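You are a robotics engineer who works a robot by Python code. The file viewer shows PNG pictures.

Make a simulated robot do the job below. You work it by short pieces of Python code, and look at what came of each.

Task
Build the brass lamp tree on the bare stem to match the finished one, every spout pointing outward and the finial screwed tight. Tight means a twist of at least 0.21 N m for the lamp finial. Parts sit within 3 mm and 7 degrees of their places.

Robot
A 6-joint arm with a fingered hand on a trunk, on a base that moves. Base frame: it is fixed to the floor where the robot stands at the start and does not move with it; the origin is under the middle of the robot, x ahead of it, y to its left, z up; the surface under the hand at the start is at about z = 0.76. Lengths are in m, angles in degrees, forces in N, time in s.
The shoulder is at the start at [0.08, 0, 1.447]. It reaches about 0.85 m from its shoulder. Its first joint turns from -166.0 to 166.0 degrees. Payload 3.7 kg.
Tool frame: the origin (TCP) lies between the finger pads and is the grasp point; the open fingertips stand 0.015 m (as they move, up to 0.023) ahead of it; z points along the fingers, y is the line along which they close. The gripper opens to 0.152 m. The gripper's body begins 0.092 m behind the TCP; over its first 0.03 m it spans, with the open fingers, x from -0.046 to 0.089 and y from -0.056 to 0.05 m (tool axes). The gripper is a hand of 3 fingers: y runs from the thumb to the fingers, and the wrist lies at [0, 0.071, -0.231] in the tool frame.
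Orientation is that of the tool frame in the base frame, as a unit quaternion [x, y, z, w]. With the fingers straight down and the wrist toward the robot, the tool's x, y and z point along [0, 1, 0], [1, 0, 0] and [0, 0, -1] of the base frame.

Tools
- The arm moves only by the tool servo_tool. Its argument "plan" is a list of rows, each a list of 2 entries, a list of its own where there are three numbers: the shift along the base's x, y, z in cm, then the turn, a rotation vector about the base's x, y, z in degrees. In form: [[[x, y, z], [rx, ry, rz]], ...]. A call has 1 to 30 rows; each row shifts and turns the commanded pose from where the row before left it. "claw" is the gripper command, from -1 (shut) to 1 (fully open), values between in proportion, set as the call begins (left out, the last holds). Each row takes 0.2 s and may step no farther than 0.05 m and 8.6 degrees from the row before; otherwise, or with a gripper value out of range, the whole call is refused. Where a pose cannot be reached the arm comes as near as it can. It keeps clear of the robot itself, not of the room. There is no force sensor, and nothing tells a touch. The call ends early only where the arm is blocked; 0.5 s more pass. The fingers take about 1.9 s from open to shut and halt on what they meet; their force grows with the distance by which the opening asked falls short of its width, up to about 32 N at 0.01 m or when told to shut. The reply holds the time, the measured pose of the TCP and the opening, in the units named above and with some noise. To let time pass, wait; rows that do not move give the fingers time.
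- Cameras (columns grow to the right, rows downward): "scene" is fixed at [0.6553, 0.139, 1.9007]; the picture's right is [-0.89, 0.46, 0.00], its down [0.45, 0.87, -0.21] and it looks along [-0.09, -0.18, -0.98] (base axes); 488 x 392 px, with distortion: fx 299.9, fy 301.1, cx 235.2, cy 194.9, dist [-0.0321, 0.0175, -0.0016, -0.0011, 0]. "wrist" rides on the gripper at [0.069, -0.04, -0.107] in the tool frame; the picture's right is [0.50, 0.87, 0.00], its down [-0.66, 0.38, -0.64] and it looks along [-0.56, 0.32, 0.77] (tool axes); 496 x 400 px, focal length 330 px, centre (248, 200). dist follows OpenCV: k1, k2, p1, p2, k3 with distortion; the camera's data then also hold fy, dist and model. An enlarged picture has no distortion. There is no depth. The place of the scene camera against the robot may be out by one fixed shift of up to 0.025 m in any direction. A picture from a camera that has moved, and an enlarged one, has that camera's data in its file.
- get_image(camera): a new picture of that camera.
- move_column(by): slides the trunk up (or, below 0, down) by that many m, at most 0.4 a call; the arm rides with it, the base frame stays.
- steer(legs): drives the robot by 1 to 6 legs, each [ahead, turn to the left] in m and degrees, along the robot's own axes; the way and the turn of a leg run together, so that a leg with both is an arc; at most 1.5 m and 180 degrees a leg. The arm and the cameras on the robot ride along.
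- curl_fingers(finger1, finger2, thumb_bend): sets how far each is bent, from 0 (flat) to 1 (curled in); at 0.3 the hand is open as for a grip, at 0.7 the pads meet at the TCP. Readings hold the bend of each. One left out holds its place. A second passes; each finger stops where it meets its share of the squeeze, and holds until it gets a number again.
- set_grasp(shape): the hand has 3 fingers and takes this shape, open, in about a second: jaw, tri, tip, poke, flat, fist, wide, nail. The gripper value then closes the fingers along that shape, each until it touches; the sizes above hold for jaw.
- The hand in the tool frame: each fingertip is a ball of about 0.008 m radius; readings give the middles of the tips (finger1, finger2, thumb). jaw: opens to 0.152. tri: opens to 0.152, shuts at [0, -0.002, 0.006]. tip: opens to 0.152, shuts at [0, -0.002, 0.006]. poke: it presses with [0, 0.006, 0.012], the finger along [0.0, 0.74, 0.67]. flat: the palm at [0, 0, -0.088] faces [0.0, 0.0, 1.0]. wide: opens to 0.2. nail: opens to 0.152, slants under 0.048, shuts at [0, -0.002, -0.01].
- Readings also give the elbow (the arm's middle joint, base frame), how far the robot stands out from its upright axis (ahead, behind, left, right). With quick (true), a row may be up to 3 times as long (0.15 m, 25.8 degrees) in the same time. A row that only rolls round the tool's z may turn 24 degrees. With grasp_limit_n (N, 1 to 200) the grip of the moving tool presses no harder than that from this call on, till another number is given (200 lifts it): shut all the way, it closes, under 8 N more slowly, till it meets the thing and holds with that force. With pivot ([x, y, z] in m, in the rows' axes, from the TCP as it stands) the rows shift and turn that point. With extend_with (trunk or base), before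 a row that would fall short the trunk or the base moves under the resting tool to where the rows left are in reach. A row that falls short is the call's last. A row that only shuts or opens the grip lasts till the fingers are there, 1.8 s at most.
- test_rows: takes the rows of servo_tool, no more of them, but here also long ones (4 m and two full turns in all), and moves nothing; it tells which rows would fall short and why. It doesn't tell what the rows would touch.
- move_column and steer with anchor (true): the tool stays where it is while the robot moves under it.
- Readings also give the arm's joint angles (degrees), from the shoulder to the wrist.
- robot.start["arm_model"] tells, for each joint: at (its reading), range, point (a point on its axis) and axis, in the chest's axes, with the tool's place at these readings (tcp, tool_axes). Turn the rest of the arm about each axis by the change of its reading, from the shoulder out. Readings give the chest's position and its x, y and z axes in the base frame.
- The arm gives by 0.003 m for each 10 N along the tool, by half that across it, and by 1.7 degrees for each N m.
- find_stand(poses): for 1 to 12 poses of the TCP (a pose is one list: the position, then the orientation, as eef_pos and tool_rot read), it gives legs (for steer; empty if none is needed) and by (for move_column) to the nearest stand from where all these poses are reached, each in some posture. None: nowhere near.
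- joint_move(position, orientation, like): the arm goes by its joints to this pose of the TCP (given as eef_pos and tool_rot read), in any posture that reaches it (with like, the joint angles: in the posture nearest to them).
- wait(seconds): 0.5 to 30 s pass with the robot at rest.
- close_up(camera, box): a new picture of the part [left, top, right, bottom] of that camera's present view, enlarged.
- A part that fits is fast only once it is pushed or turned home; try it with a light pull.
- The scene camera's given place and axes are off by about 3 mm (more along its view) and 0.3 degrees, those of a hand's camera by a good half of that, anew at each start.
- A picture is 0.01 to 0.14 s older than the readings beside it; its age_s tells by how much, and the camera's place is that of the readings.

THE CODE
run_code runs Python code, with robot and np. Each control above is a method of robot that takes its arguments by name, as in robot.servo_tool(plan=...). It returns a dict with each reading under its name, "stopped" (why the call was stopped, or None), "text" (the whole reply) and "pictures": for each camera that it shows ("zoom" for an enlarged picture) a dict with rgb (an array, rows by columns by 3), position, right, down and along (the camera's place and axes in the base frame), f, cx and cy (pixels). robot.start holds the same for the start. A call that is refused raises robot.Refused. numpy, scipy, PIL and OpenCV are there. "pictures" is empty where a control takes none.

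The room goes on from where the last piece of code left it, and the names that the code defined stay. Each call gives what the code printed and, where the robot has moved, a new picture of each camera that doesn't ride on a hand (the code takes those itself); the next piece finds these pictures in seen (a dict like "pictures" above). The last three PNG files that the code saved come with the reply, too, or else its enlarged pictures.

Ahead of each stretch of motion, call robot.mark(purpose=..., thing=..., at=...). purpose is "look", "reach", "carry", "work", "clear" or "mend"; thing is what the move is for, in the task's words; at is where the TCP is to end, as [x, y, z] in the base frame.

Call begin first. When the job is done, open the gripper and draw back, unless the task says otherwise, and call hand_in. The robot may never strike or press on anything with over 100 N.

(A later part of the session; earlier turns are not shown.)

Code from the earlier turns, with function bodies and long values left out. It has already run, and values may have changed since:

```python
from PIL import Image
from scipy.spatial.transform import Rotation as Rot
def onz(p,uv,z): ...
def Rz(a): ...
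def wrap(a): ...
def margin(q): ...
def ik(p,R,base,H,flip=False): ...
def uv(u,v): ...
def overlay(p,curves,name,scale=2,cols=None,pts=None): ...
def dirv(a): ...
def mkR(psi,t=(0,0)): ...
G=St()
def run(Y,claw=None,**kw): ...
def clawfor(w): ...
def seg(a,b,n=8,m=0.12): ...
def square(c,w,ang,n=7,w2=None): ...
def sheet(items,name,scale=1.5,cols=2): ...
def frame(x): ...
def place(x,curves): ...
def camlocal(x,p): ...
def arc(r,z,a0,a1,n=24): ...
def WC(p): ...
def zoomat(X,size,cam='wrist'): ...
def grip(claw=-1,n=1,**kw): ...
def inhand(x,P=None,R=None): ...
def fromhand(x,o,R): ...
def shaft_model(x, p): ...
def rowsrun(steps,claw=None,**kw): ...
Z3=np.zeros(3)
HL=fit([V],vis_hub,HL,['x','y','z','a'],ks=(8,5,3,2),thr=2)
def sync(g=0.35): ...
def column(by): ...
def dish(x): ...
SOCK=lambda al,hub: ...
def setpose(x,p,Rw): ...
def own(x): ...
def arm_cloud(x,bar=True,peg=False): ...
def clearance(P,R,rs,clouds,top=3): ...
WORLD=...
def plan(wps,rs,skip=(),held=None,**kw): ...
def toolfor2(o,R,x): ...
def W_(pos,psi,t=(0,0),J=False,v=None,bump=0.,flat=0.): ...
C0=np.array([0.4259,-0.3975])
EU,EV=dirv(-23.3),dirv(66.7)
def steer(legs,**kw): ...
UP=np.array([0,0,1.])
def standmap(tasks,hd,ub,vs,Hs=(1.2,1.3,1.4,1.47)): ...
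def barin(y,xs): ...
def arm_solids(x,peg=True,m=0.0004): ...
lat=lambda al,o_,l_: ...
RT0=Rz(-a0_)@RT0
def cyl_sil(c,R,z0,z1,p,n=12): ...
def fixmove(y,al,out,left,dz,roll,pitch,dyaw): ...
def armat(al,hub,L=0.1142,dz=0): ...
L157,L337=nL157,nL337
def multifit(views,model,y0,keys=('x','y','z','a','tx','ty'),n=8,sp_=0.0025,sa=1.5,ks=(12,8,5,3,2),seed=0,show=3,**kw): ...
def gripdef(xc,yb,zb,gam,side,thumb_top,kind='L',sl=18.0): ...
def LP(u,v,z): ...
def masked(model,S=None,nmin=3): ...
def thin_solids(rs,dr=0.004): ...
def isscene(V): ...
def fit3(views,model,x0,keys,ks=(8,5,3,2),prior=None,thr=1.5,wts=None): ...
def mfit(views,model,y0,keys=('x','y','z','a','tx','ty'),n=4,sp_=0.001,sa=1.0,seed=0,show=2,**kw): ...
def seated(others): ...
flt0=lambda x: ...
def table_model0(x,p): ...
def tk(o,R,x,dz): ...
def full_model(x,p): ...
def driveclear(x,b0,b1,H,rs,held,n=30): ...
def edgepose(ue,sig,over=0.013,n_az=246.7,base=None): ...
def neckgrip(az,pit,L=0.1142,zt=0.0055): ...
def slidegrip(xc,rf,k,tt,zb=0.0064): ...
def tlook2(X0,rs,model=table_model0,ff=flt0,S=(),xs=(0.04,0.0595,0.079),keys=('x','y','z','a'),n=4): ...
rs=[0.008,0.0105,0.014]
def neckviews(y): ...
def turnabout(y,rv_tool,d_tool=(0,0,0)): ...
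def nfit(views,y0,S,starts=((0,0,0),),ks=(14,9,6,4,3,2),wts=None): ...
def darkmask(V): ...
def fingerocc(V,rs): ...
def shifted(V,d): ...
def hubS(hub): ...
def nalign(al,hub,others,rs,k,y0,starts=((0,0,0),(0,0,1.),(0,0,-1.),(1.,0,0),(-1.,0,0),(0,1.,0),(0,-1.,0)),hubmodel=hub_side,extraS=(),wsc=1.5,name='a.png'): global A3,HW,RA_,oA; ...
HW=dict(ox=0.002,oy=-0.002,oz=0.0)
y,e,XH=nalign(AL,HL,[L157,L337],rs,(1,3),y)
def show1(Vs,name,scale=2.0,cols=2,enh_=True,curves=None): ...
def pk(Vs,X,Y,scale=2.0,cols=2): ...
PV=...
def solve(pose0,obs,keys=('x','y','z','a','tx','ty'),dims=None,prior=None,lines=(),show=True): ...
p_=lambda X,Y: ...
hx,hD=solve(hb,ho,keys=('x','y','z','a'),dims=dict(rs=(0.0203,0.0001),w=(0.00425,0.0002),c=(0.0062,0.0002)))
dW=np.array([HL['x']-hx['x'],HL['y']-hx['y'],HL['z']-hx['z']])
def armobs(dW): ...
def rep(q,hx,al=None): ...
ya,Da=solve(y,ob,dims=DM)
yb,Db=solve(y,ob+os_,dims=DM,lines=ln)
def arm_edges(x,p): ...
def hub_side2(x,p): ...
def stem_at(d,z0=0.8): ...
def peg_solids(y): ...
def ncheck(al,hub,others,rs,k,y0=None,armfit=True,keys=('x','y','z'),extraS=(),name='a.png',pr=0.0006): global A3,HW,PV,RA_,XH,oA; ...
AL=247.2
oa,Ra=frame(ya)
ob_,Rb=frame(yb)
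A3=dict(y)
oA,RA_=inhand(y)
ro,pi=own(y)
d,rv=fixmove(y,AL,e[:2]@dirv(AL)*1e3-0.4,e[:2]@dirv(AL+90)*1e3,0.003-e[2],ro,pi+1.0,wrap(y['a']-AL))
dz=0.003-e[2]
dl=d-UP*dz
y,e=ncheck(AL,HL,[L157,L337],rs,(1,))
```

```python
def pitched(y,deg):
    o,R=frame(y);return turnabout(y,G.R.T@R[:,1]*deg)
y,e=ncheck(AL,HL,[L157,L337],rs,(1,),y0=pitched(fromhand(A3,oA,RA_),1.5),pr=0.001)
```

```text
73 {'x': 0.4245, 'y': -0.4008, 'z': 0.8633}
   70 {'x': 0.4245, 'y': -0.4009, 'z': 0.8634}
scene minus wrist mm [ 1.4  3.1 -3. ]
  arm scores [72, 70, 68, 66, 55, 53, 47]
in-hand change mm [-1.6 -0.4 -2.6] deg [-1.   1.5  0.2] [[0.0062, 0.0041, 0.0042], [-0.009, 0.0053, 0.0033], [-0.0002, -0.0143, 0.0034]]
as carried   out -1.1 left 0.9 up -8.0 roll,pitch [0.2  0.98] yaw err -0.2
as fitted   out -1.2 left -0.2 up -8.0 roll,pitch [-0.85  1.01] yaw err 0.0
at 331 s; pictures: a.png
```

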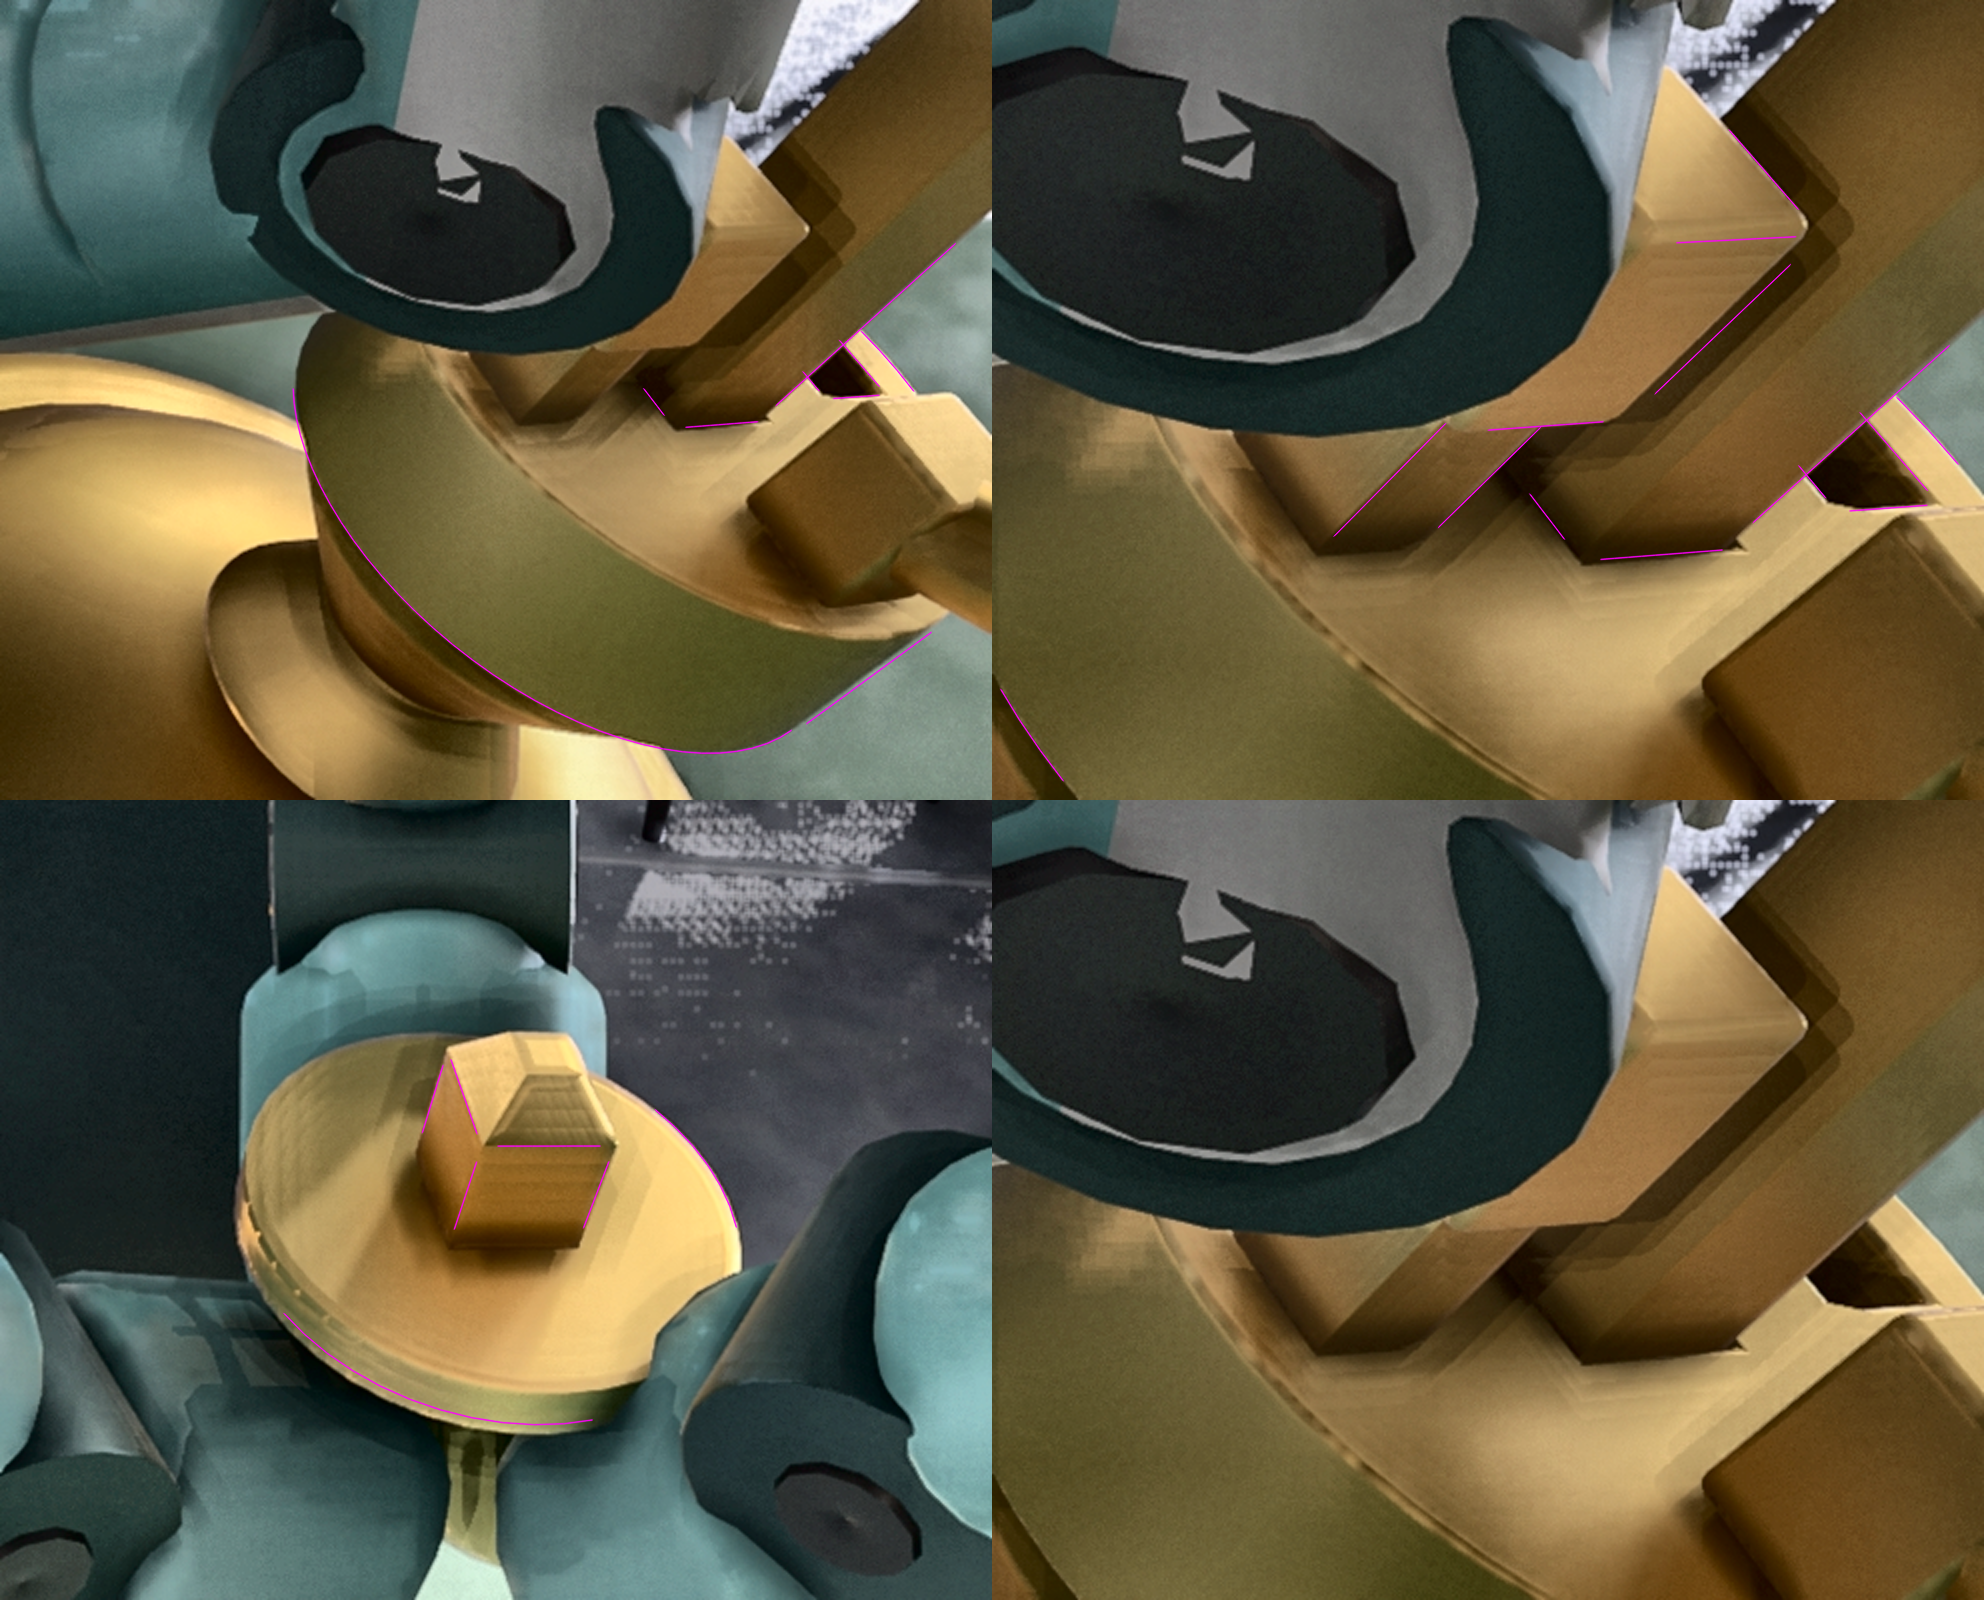

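```python
A3=dict(y);oA,RA_=inhand(y)
ax=np.r_[dirv(AL+90),0];rv=-2.0*ax+0.5*np.r_[dirv(AL),0]
r=rowsrun([(-UP*0.0008,rv*0.5),(-UP*0.0025,rv*0.35),(-UP*0.0032,rv*0.15),(-UP*0.003,Z3),(-UP*0.0015,Z3)])
y,e=ncheck(AL,HL,[L157,L337],rs,(1,),pr=0.001)
```

```text
t=332.1 P=[ 0.3719 -0.522   0.8855] psi=-156.0 tilt=[13.2 -1.9] w=0.0137 H=1.369 q=[-93, 11, 0, 100, 38, -80, 145]
  cmd [   0.3718   -0.5244    0.8851 -155.8519   13.012    -1.7143] lag mm [ 0.9  1.1 -0.4]
   45 {'x': 0.423, 'y': -0.399, 'z': 0.8632}
   42 {'x': 0.423, 'y': -0.3988, 'z': 0.8631}
scene minus wrist mm [ 2.9  1.3 -2.9]
  arm scores [39, 33, 32, 31, 29, 21, 21]
in-hand change mm [-0.9  0.8 -0.5] deg [-0.1  0.3  0.6] [[0.0062, 0.0041, 0.0042], [-0.009, 0.0053, 0.0033], [-0.0002, -0.0143, 0.0034]]
as carried   out -0.5 left 0.7 up -23.9 roll,pitch [-0.31 -1.15] yaw err -0.1
as fitted   out -0.6 left -0.6 up -23.4 roll,pitch [-0.41 -0.8 ] yaw err 0.5
at 332 s; pictures: scene, a.png
```

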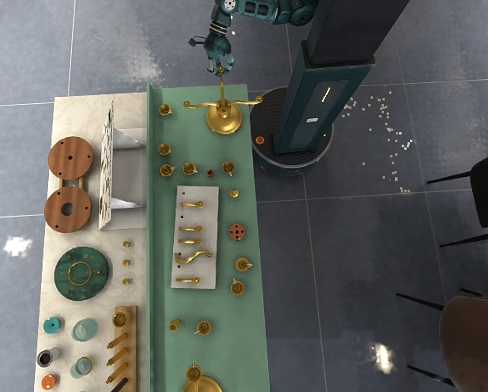

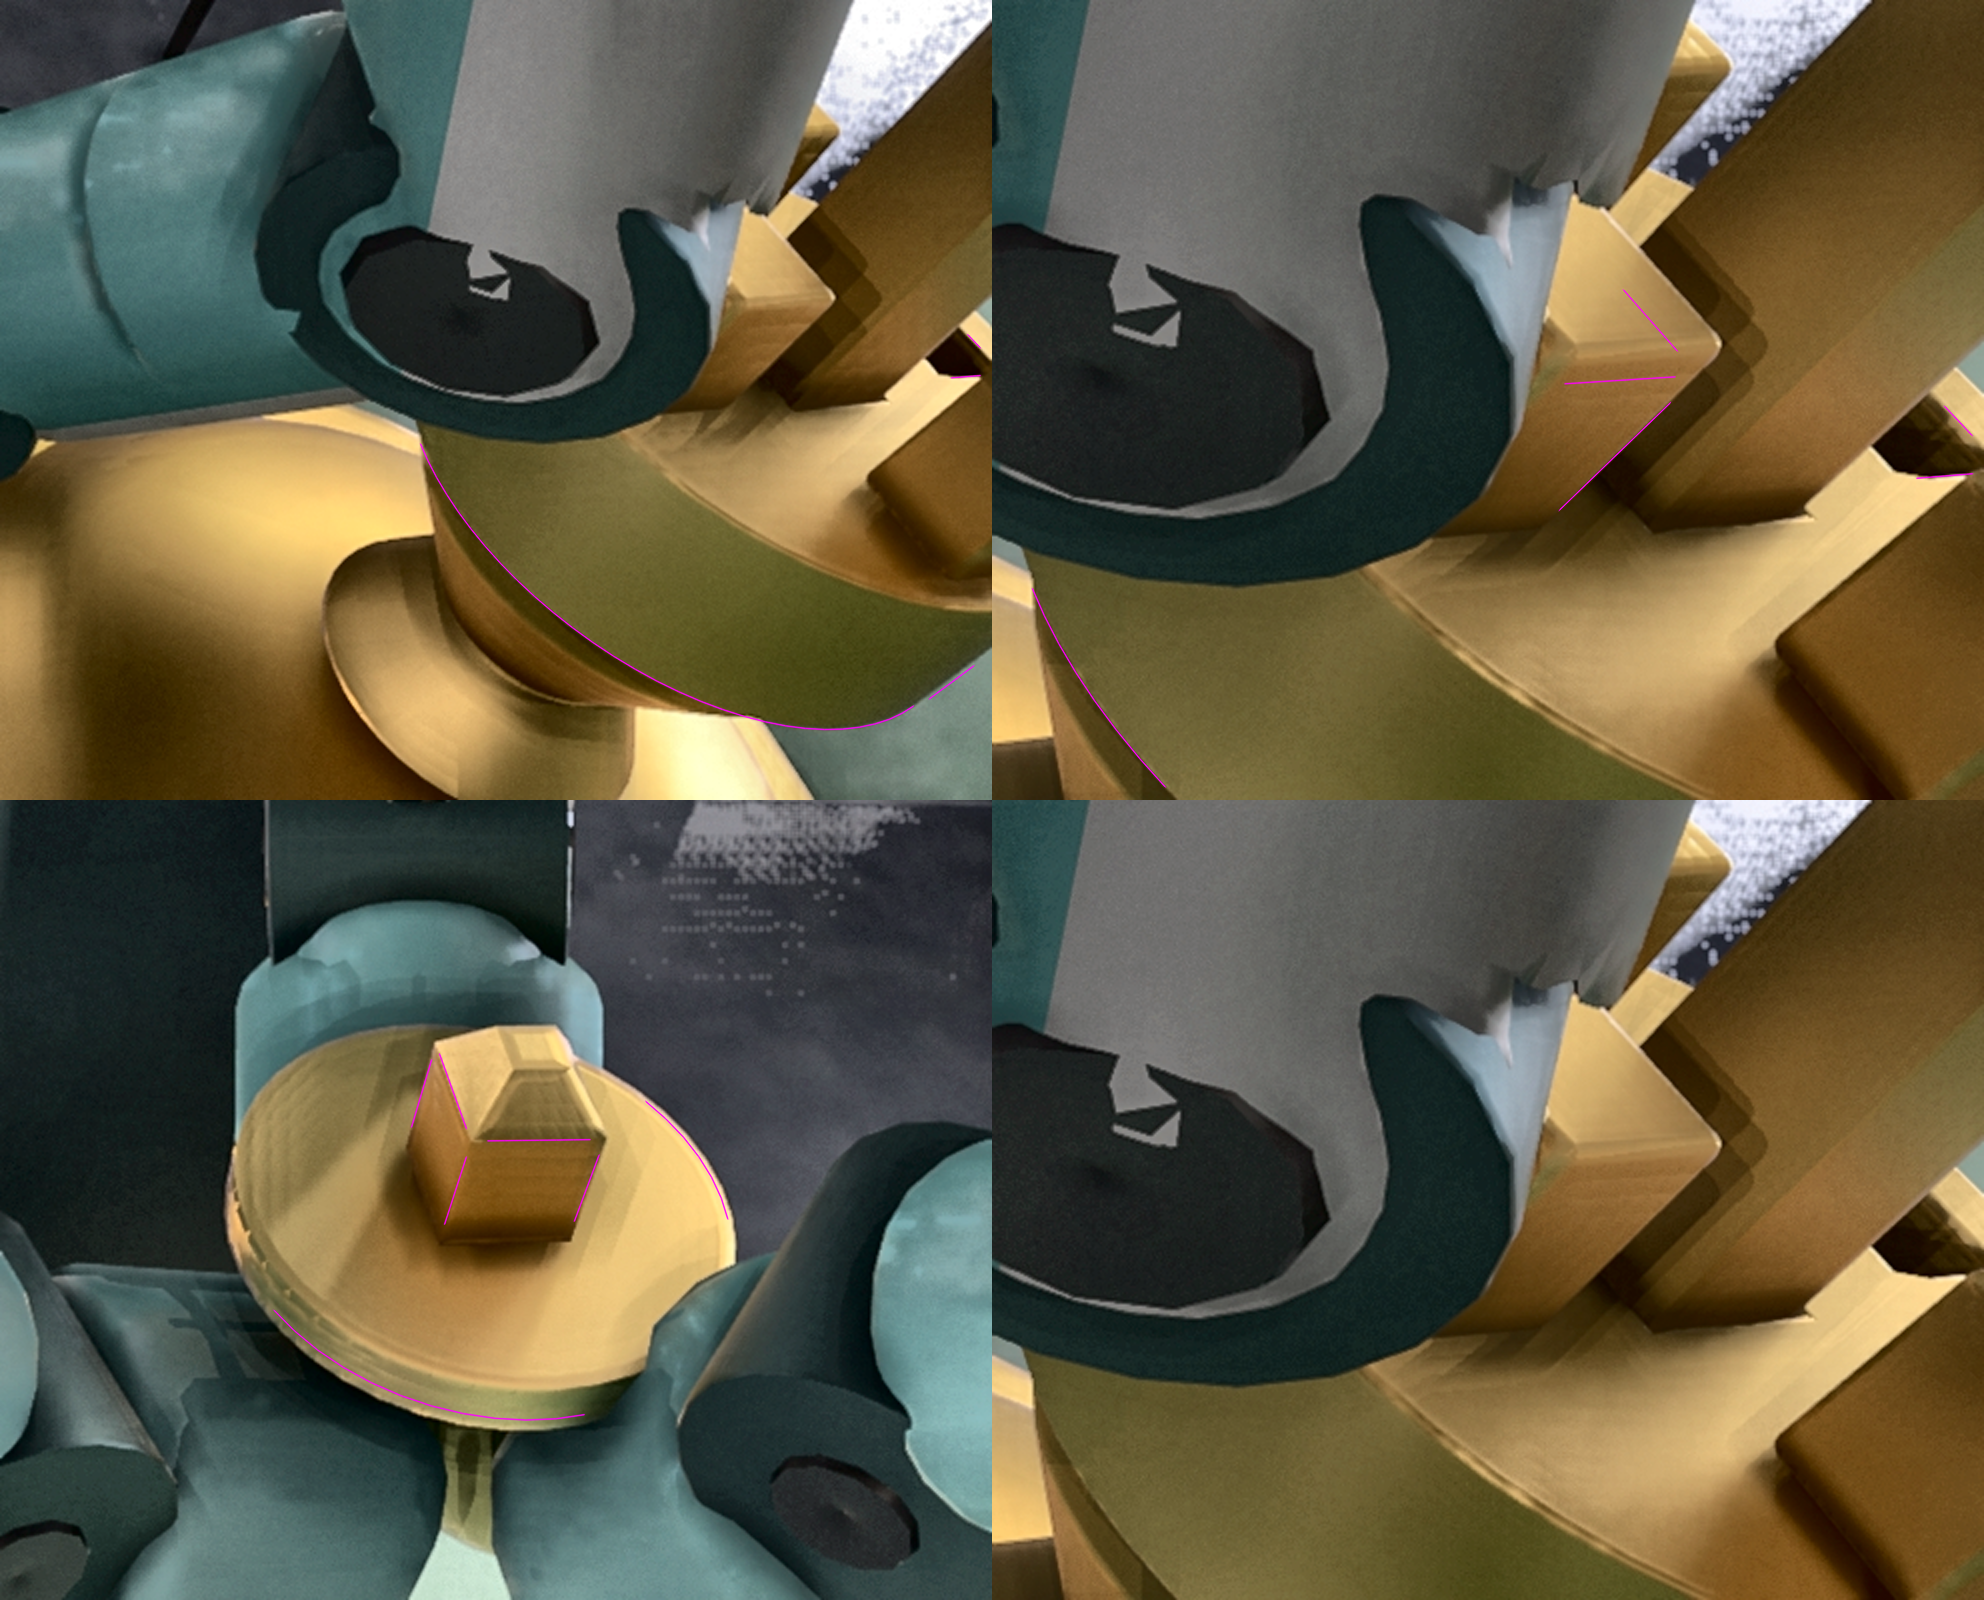

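```python
L245=armat(247.2,HL);WORLD['L245']=arm_cloud(L245)
Zt=zoomat(np.array([0.775,0.045,0.795]),0.17,'scene')
hd_=onz(Zt,(322/2*488/496,515/2*392/400),0.792);ds_=onz(Zt,(706/2*488/496,440/2*392/400),0.799)
loc=RT0@[0.1142,0,0.034];a0=np.degrees(np.arctan2(*(ds_-hd_)[1::-1]))-np.degrees(np.arctan2(loc[1],loc[0]))
X5=multifit([Zt],table_model0,dict(x=hd_[0],y=hd_[1],z=0.7920,a=a0),keys=('x','y','a'),n=8,sp_=0.004,sa=1.5,ks=(20,12,8,5,3,2))
y5=flt0(X5);WORLD['a5']=arm_cloud(y5,peg=True);Image.fromarray(overlay(Zt,table_model0(X5,Zt),None,2)).save('a.png')
def edgepose2(vn,sig,over=0.0105): return edgepose(0,sig,over,156.7,np.r_[uv(0.445,vn),0.7659])
tasks={};ye5=edgepose2(0.17,55)
for k in('th','f1','f2'):
  for tt_ in (0,1):
    o2,R2_=slidegrip(0.0565,0.022,k,tt_);tasks[f'pick {k}{tt_}']=tk(o2,R2_,y5,0.03);tasks[f'put {k}{tt_}']=tk(o2,R2_,ye5,0.04)
for sig in (40,55,70):
    P,ps,t=toolfor2(*neckgrip(234,14),edgepose2(0.17,sig));R=mkR(ps,t);tasks[f'neck s{sig}']=[(P,ps,t),(P-R[:,2]*0.05,ps,t),(P+UP*0.03,ps,t)]
tasks['ins 65']=tk(*neckgrip(227,15),armat(67.2,HL),0.04)
standmap(tasks,-111.7,0.15,[-0.1,0.05,0.2,0.35,0.5,0.65,0.8],Hs=(0.9,1.0,1.1,1.2,1.3,1.4,1.47))
```

```text
(168, 262) {'x': 0.835, 'y': 0.038, 'a': 173.8}
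   (168, 262) {'x': 0.835, 'y': 0.038, 'a': 173.8}
   (156, 262) {'x': 0.8349, 'y': 0.0381, 'a': 173.9}
heading -111.7 u 0.15    v:     -0.10      0.05      0.20      0.35      0.50      0.65      0.80
pick th0                       -         -   11@1.10   25@1.30   37@1.30   26@1.20   13@1.10
put th0                  18@1.30   30@1.40   48@1.47   36@1.47         -   11@1.40   17@1.20
pick th1                       -         -         -         -         -         -         -
put th1                  15@1.30   12@1.40         -         -         -         -         -
pick f10                       -         -   35@1.20   28@1.30   14@1.20    7@1.10         -
put f10                  31@1.30   44@1.40   40@1.47   26@1.47    8@1.40         -         -
pick f11                       -         -         -         -         -         -         -
put f11                        -    5@1.40   20@1.47   32@1.47   36@1.40   36@1.30   31@1.10
pick f20                       -         -         -         -         -         -         -
put f20                        -         -         -         -    6@1.40    8@1.30         -
pick f21                       -         -   15@1.30         -    6@1.30   19@1.20         -
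put f21                  23@1.40   13@1.47   12@1.47   51@1.47   39@1.40   25@1.30         -
neck s40                       -         -         -   11@1.10   17@1.10   27@0.90   28@0.90
neck s55                       -         -         -   10@1.10   33@1.20   37@1.10   46@0.90
neck s70                       -         -    2@0.90   21@1.10    7@1.00   43@1.10   48@1.00
ins 65                         -         -    8@1.47   17@1.40   18@1.20         -         -
at 332 s; pictures: a.png
```

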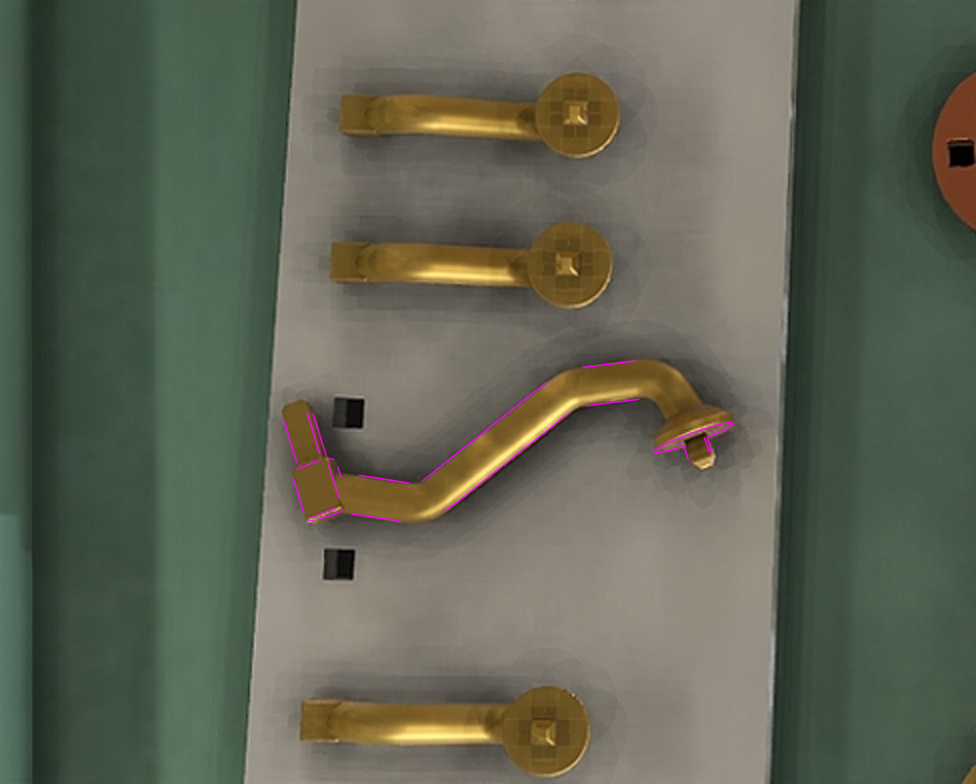

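```python
T2={k:v for k,v in tasks.items() if k in('pick th0','put th0','pick f10','put f10','pick f21','put f21','neck s55','neck s70','neck s40','ins 65')}
for Hs in ((1.1,),(1.2,),(1.3,),(1.35,),(1.4,)): standmap({k:v for k,v in T2.items() if (Hs[0]<1.25)==k.startswith('neck') or k=='ins 65'},-111.7,0.15,[0.33,0.37,0.41,0.45,0.49],Hs=Hs)
W2={k:v for k,v in WORLD.items() if k!='a5'}
for k,tt_ in (('th',0),('f1',0),('f2',1)):
    o2,R2_=slidegrip(0.0565,0.022,k,tt_)
    for nm,yy in (('pick',y5),('put',ye5)):
        P,ps,t=toolfor2(o2,R2_,yy);print(k,tt_,nm,round(wrap(ps)),clearance(P,mkR(ps,t),[0.023]*3,W2,3))
for v in (0.37,0.41,0.45):
  for H in (1.1,1.15,1.2):
    P,ps,t=tasks['neck s55'][1];print(v,H,ik(P,mkR(ps,t),(*uv(0.15,v),-111.7),H).round(0))
```

```text
heading -111.7 u 0.15    v:      0.33      0.37      0.41      0.45      0.49
neck s40                 10@1.10   12@1.10   14@1.10   15@1.10   17@1.10
neck s55                 10@1.10         -   14@1.10   26@1.10   28@1.10
neck s70                 16@1.10   26@1.10   22@1.10         -         -
ins 65                         -         -         -    3@1.10   10@1.10
heading -111.7 u 0.15    v:      0.33      0.37      0.41      0.45      0.49
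neck s40                  5@1.20    7@1.20    8@1.20    9@1.20    9@1.20
neck s55                 10@1.20         -    7@1.20   31@1.20   34@1.20
neck s70                 16@1.20   27@1.20   11@1.20         -         -
ins 65                         -         -    4@1.20   10@1.20   16@1.20
heading -111.7 u 0.15    v:      0.33      0.37      0.41      0.45      0.49
pick th0                 20@1.30   28@1.30   33@1.30   35@1.30   37@1.30
put th0                  23@1.30   16@1.30    9@1.30    3@1.30         -
pick f10                 27@1.30   28@1.30   26@1.30   23@1.30   15@1.30
put f10                        -         -         -         -         -
pick f21                       -         -         -    0@1.30    5@1.30
put f21                  28@1.30   28@1.30   26@1.30   24@1.30   22@1.30
ins 65                    3@1.30    8@1.30   13@1.30   19@1.30         -
heading -111.7 u 0.15    v:      0.33      0.37      0.41      0.45      0.49
pick th0                       -         -    8@1.35   15@1.35   17@1.35
put th0                  28@1.35   20@1.35   12@1.35    4@1.35         -
pick f10                       -         -         -         -         -
put f10                   6@1.35    3@1.35    0@1.35         -         -
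pick f21                       -         -         -    2@1.35    8@1.35
put f21                  32@1.35   38@1.35   35@1.35   32@1.35   31@1.35
ins 65                    8@1.35   13@1.35   19@1.35   10@1.35         -
heading -111.7 u 0.15    v:      0.33      0.37      0.41      0.45      0.49
pick th0                       -         -         -         -         -
put th0                  32@1.40   24@1.40   15@1.40    6@1.40         -
pick f10                       -         -         -         -         -
put f10                  14@1.40   11@1.40    9@1.40    8@1.40    8@1.40
pick f21                       -         -         -         -         -
put f21                  37@1.40   45@1.40   44@1.40   41@1.40   39@1.40
ins 65                   14@1.40   20@1.40         -         -         -
th 0 pick 102 [(11.8, 'thm', 'arm4'), (13.9, 'thd', 'arm4'), (18.1, 'thp', 'arm4')]
th 0 put 120 [(14.1, 'thp', 'finial'), (16.1, 'thm', 'finial'), (20.4, 'f2m', 'hubC')]
f1 0 pick -138 [(11.8, 'f1m', 'arm4'), (13.9, 'f1d', 'arm4'), (18.1, 'f1p', 'arm4')]
f1 0 put -120 [(14.1, 'f1p', 'finial'), (16.1, 'f1m', 'finial'), (20.4, 'thm', 'hubC')]
f2 1 pick 162 [(-4.8, 'f1m', 'arm4'), (-1.0, 'f1d', 'arm4'), (2.9, 'f1p', 'arm4')]
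f2 1 put 180 [(24.7, 'f1m', 'finial'), (26.4, 'f1p', 'finial'), (27.7, 'f1d', 'finial')]
0.37 1.1 [-129.  -43.    0.  118. -128.  -59. -116.]
0.37 1.15 [-129.  -39.    0.  105. -132.  -65. -109.]
0.37 1.2 [-129.  -34.    0.   91. -134.  -71. -101.]
0.41 1.1 [-60. -44.   0. 118. 150. -43. -30.]
0.41 1.15 [-60. -40.   0. 105. 154. -51. -35.]
0.41 1.2 [-60. -35.   0.  91. 157. -60. -40.]
0.45 1.1 [-26. -39.   0. 117. 122. -64.   3.]
0.45 1.15 [-26. -35.   0. 104. 125. -70.  -5.]
0.45 1.2 [-26. -31.   0.  90. 128. -75. -14.]
at 332 s; pictures: none, as the robot has not moved
```

```python
T2={k:v for k,v in tasks.items() if k in('pick f10','put f10')}
for Hs in ((1.22,),(1.26,),(1.3,),(1.33,)): standmap(T2,-111.7,0.15,[0.1,0.15,0.2,0.25,0.3],Hs=Hs)
for v,H in ((0.2,1.26),(0.25,1.3)):
    for k in T2:
        P,ps,t=T2[k][0];print(v,H,k,ik(P,mkR(ps,t),(*uv(0.15,v),-111.7),H))
for v in (0.55,0.6):
  for H in (1.1,1.15,1.2):
    P,ps,t=tasks['neck s55'][0];q=ik(P,mkR(ps,t),(*uv(0.15,v),-111.7),H);print(v,H,q.round(0),margin(q))
P,ps,t=tasks['ins 65'][0];print(ik(P,mkR(ps,t),(*uv(0.15,0.39),-111.7),1.37))
print(np.array(G.base[:2])@EU,np.array(G.base[:2])@EV,G.base[2],G.last['robot x, y, heading'])
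```

```text
heading -111.7 u 0.15    v:      0.10      0.15      0.20      0.25      0.30
pick f10                       -   20@1.22   33@1.22   32@1.22   28@1.22
put f10                   8@1.22    3@1.22         -         -         -
heading -111.7 u 0.15    v:      0.10      0.15      0.20      0.25      0.30
pick f10                       -         -   22@1.26   32@1.26   34@1.26
put f10                  15@1.26   10@1.26    5@1.26         -         -
heading -111.7 u 0.15    v:      0.10      0.15      0.20      0.25      0.30
pick f10                       -         -         -   17@1.30   25@1.30
put f10                  22@1.30   16@1.30   11@1.30    6@1.30    1@1.30
heading -111.7 u 0.15    v:      0.10      0.15      0.20      0.25      0.30
pick f10                       -         -         -         -    0@1.33
put f10                  27@1.33   22@1.33   16@1.33   11@1.33    5@1.33
0.2 1.26 pick f10 [-106.0758   51.5939    0.       36.0173   36.056   -64.0367  124.9454]
0.2 1.26 put f10 [ -89.9093    5.3987    0.      109.7072   40.8952 -103.8144  112.7384]
0.25 1.3 pick f10 [-100.979    49.9595    0.       30.5438   39.8383  -61.5485  115.5346]
0.25 1.3 put f10 [ -80.964     4.2986    0.      102.1587   41.2392 -102.8028  100.4268]
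0.55 1.1 [-18. -16.   0. 105. 115. -66.  18.] 41.51160089921902
0.55 1.15 [-18. -14.   0.  93. 119. -71.   8.] 44.05345012507213
0.55 1.2 [-18. -11.   0.  78. 121. -77.  -3.] 38.35625513010453
0.6 1.1 [-14.  -8.   0.  99. 114. -69.  21.] 45.846835975849146
0.6 1.15 [-14.  -6.   0.  86. 117. -74.  10.] 41.09291042477582
0.6 1.2 [-14.  -3.   0.  70. 120. -80.  -1.] 35.36749649631088
[-57.5498  42.1535   0.      45.5281 -51.743  -90.5766 -73.6253]
0.16029525669938063 -0.3835781154858547 -111.57267016986125 [-0.0052, -0.417, -111.3]
at 332 s; pictures: none, as the robot has not moved
```

```python
o5,R5=slidegrip(0.0565,0.021,'f1',0,zb=0.0064);o5,R5=[Rz(120)@a for a in gripdef(0.0565,-0.0045,0.0064,0,-1,0)]
Pg,psg,tg=toolfor2(o5,R5,y5);Rg=mkR(psg,tg);H5=1.285
dist=0.215-np.array(G.base[:2])@EV;b1=(*(np.array(G.base[:2])-dist*dirv(G.base[2])),G.base[2]);dv=np.r_[np.array(b1[:2])-G.base[:2],0]
print(np.array(b1[:2])@EU,[round(margin(ik(Pg+UP*d,Rg,b1,H5))) for d in (0,0.03)],margin(ik(*[(lambda P,ps,t:(P,mkR(ps,t)))(*toolfor2(o5,R5,ye5))][0],b1,H5)))
Pc=np.r_[(Pg-dv)[:2],0.955];rs=[0.028]*3
wp=[W_(G.cmd[:3]-G.R[:,2]*0.042,G.cmd[3],G.cmd[4:],v=0.022),W_(Pc,psg,tg,bump=0.005)]
Y,ok,c=plan(wp,rs,blend=0.35);driveclear(Y[-1],G.base,b1,G.H,rs,None)
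assert ok
robot.mark(purpose='clear',thing='long brass arm',at=[float(v) for v in Pc])
r=grip(clawfor(0.040))
assert min(np.hypot(t[0],t[1]) for t in r['fingertips'])>0.025
r=run(Y);sync()
Zs=zoomat(LP(0,-0.03,0.87),0.4,'scene')
sheet([(Zs,full_model(L245,Zs)),WC(G.W)],'a.png',scale=2)
```

```text
0.14225230084125393 [-99, 22] 13.929473660748286
rows 8 min margin 23.5 end margin 32.6 max joint step 14.2 max tilt 13.1
  clear mm [(3.4, 'L245', 'tht', 1), (43.3, 'L337', 'tht', 7), (73.3, 'stem', 'f2p', 6)]
drive clear [('L337', (37.1, 'f2t', np.float64(0.07))), ('stem', (84.8, 'f2p', np.float64(0.07))), ('wall', (172.8, 'f1t', np.float64(0.0)))]
t=333.6 P=[ 0.3729 -0.5227  0.8846] psi=-155.9 tilt=[13.2 -2. ] w=0.0406 H=1.369 q=[-93, 10, 0, 100, 38, -80, 145]
tips [[0.0241, 0.0138, 0.0064], [-0.0235, 0.0141, 0.0062], [-0.0002, -0.0289, 0.0066]] bend [0.6, 0.6, 0.6]
t=335.6 P=[ 0.5626 -0.4928  0.9559] psi=-138.3 tilt=[4.7 1.7] w=0.0399 H=1.369 q=[-104, 52, 0, 45, 35, -72, 129]
  lag mm/deg [2.6 1.1 0.8] [-0.07  0.13 -0.04]
at 336 s; pictures: scene, a.png
```

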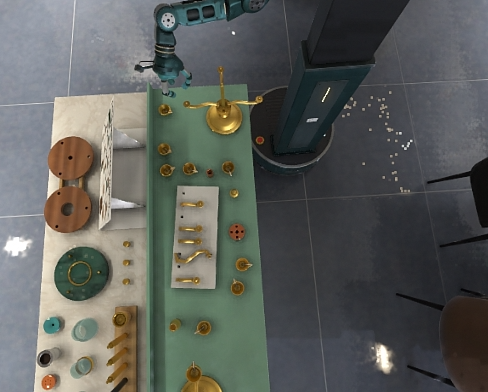

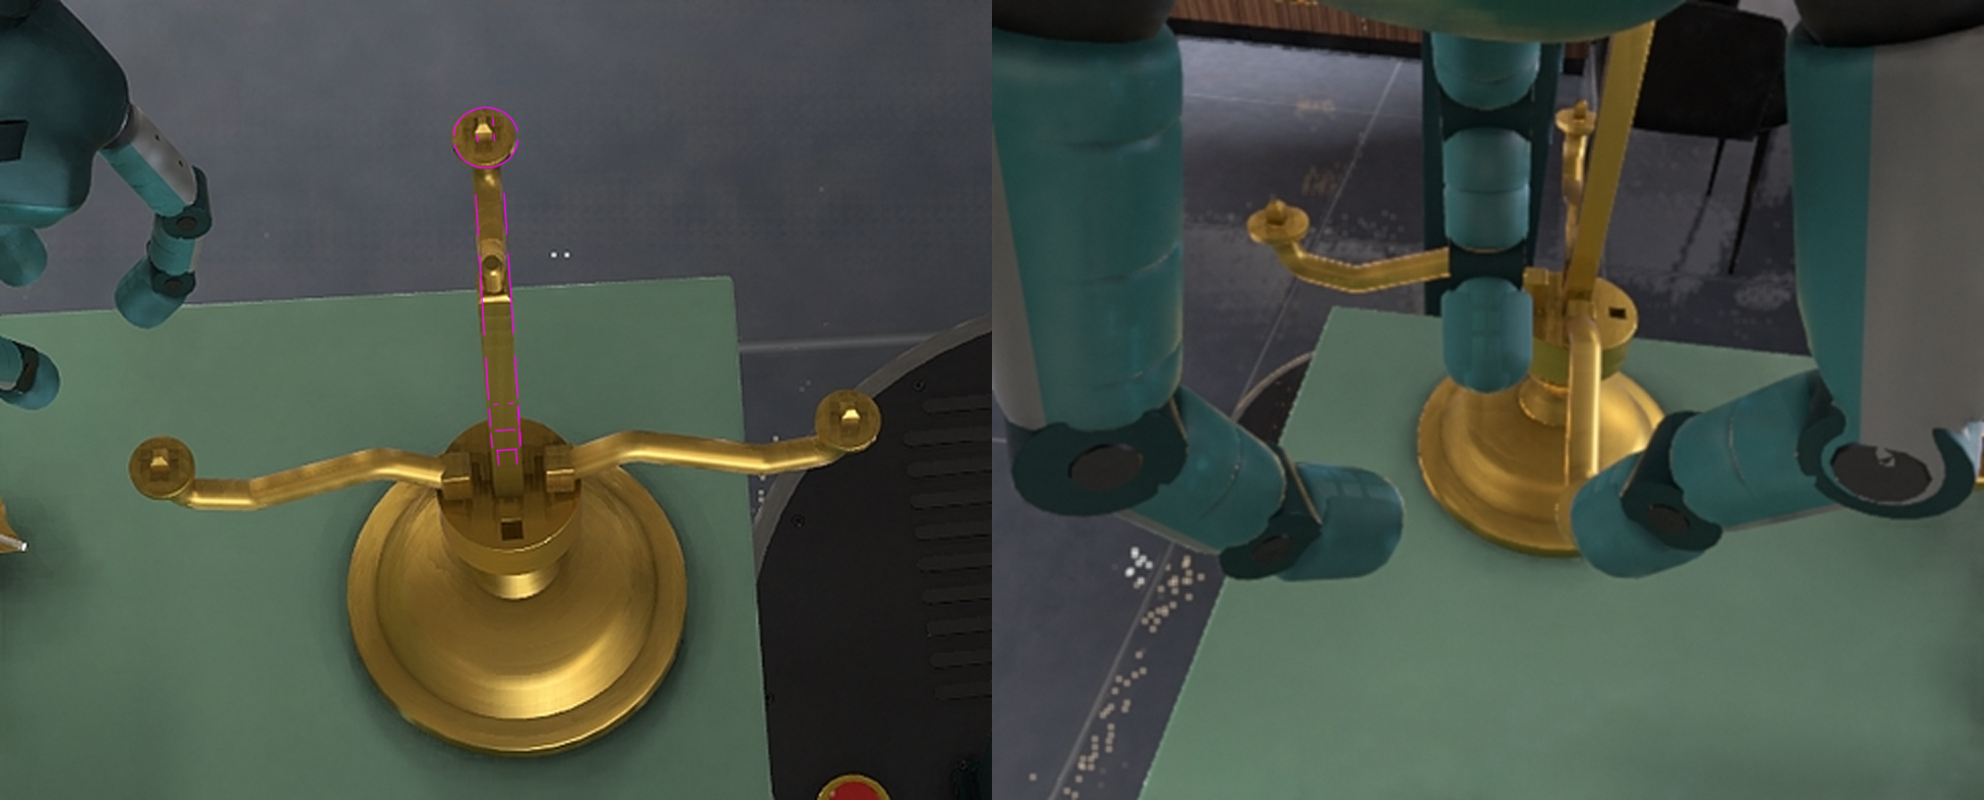

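```python
robot.mark(purpose='mend',thing='long brass arm',at=[float(v) for v in Pg])
r=steer([[-(dist+0.005),0]]);print(np.array(G.base[:2])@EU,np.array(G.base[:2])@EV)
Pq,psq,tq=toolfor2(o5,R5,ye5)
for H in (1.24,1.25,1.26,1.27,1.28): print(H,[round(margin(ik(Pg+UP*d,Rg,G.base,H))) for d in (-0.003,0.03)],[round(margin(ik(Pq+UP*d,mkR(psq,tq),G.base,H))) for d in (0,0.04)])
```

```text
t=338.8 P=[0.7843 0.0638 0.9548] psi=-138.5 tilt=[4.3 1.7] w=0.0399 H=1.369 q=[-104, 52, 0, 45, 35, -72, 129]
  base [0.2161, 0.1431, -111.9] [   0.218    0.146 -111.796]
0.14290541987402822 0.22007337633304874
1.24 [27, 35] [6, 0]
1.25 [24, 33] [8, 2]
1.26 [20, 31] [9, 3]
1.27 [15, 28] [11, 5]
1.28 [8, 25] [13, 6]
at 339 s; pictures: scene
```

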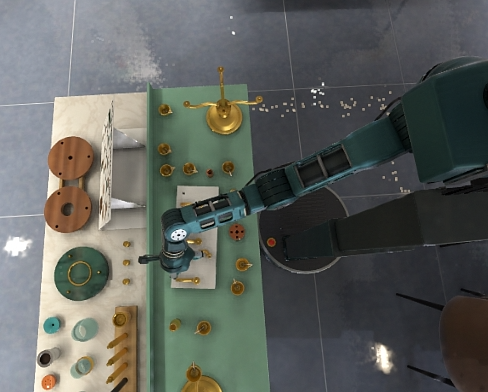

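```python
r=column(1.27-G.H);rs=[0.028]*3
X=tlook2(X5,rs,xs=(0.038,0.0565,0.075),n=8)
```

```text
t=340.6 P=[0.7843 0.0627 0.8584] psi=-138.5 tilt=[4.5 1.7] w=0.0399 H=1.268 q=[-104, 52, 0, 45, 35, -72, 129]
  lag mm/deg [ 0.  -1.9  1.5] [-0.02  0.15 -0.06]
   (243, 359) {'x': 0.8349, 'y': 0.0372, 'z': 0.7948, 'a': 174.1}
   (242, 359) {'x': 0.8348, 'y': 0.0372, 'z': 0.7947, 'a': 174.1}
[[ 0.0155 -0.0086  0.0599]
 [ 0.0059  0.0084  0.0599]
 [-0.0036  0.0253  0.0598]] [[0.0241, 0.0138, 0.0064], [-0.0235, 0.0141, 0.0062], [-0.0002, -0.0289, 0.0066]]
at 341 s; pictures: scene, a.png
```

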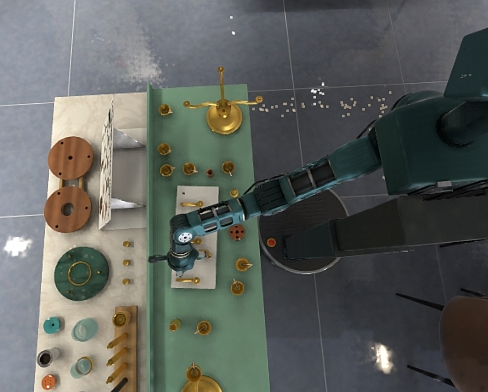

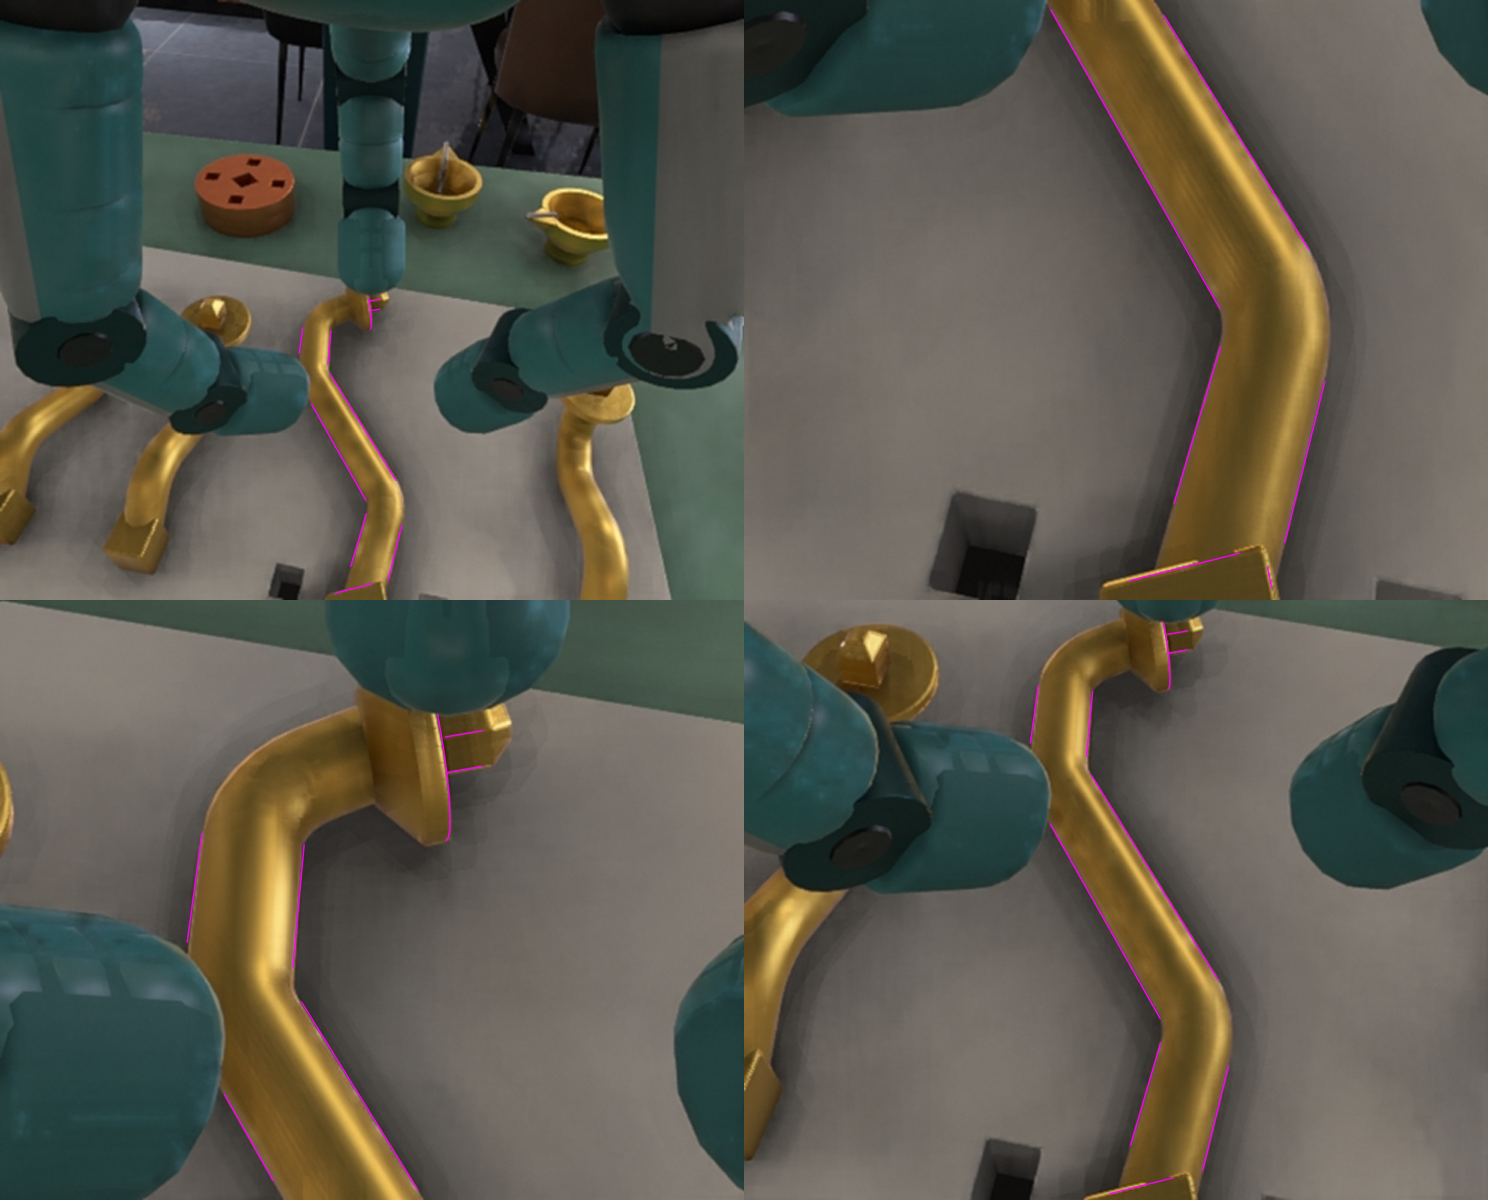

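```python
Xw=dict(X);yw=flt0(X);Pg,psg,tg=toolfor2(o5,R5,yw);Rg=mkR(psg,tg);rs=[0.021]*3
d=Pg+UP*0.0015-G.P;dl=d*[1,1,0];rv=Rot.from_matrix(Rg@G.R.T).as_rotvec(degrees=True);print(d,rv)
r=rowsrun([(dl*0.4+UP*d[2]*0.15,rv*0.5),(dl*0.45+UP*d[2]*0.3,rv*0.5),(dl*0.15+UP*d[2]*0.27,Z3),(UP*d[2]*0.16,Z3),(UP*d[2]*0.08,Z3),(UP*d[2]*0.04,Z3)],claw=clawfor(0.026),grasp_limit_n=8)
Q=Rz(-120)
def barin2(y,xs=(0.039,0.0565,0.074)): print('bar (pusher frame)',(barin(y,xs)@Q.T).round(4).tolist(),'tips',(np.array(G.last['fingertips'])@Q.T).round(4).tolist())
X=tlook2(Xw,rs);barin2(flt0(X))
```

```text
[-0.0048 -0.0014 -0.0521] [-0.0523  0.0376  0.5254]
t=342.3 P=[0.7785 0.0608 0.8039] psi=-138.1 tilt=[4.6 1.6] w=0.0257 H=1.268 q=[-104, 53, 0, 32, 38, -63, 121]
  cmd [   0.7797    0.0622    0.8046 -138.0019    4.3615    1.7461] lag mm [-1.1 -0.9 -0.3]
   (218, 331) {'x': 0.8339, 'y': 0.0365, 'z': 0.7905, 'a': 174.7}
   (215, 331) {'x': 0.8339, 'y': 0.0365, 'z': 0.7905, 'a': 174.7}
[[ 0.0131 -0.0121  0.0099]
 [ 0.0031  0.0057  0.0098]
 [-0.0069  0.0236  0.0097]] [[0.0177, 0.0108, 0.0067], [-0.0196, 0.0109, 0.0052], [0.0005, -0.0212, 0.006]]
bar (pusher frame) [[-0.0181, -0.0052, 0.0099], [0.0003, -0.0055, 0.0098], [0.0187, -0.0057, 0.0097]] tips [[0.0005, -0.0207, 0.0067], [0.0192, 0.0115, 0.0052], [-0.0186, 0.0102, 0.006]]
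at 342 s; pictures: scene, a.png
```

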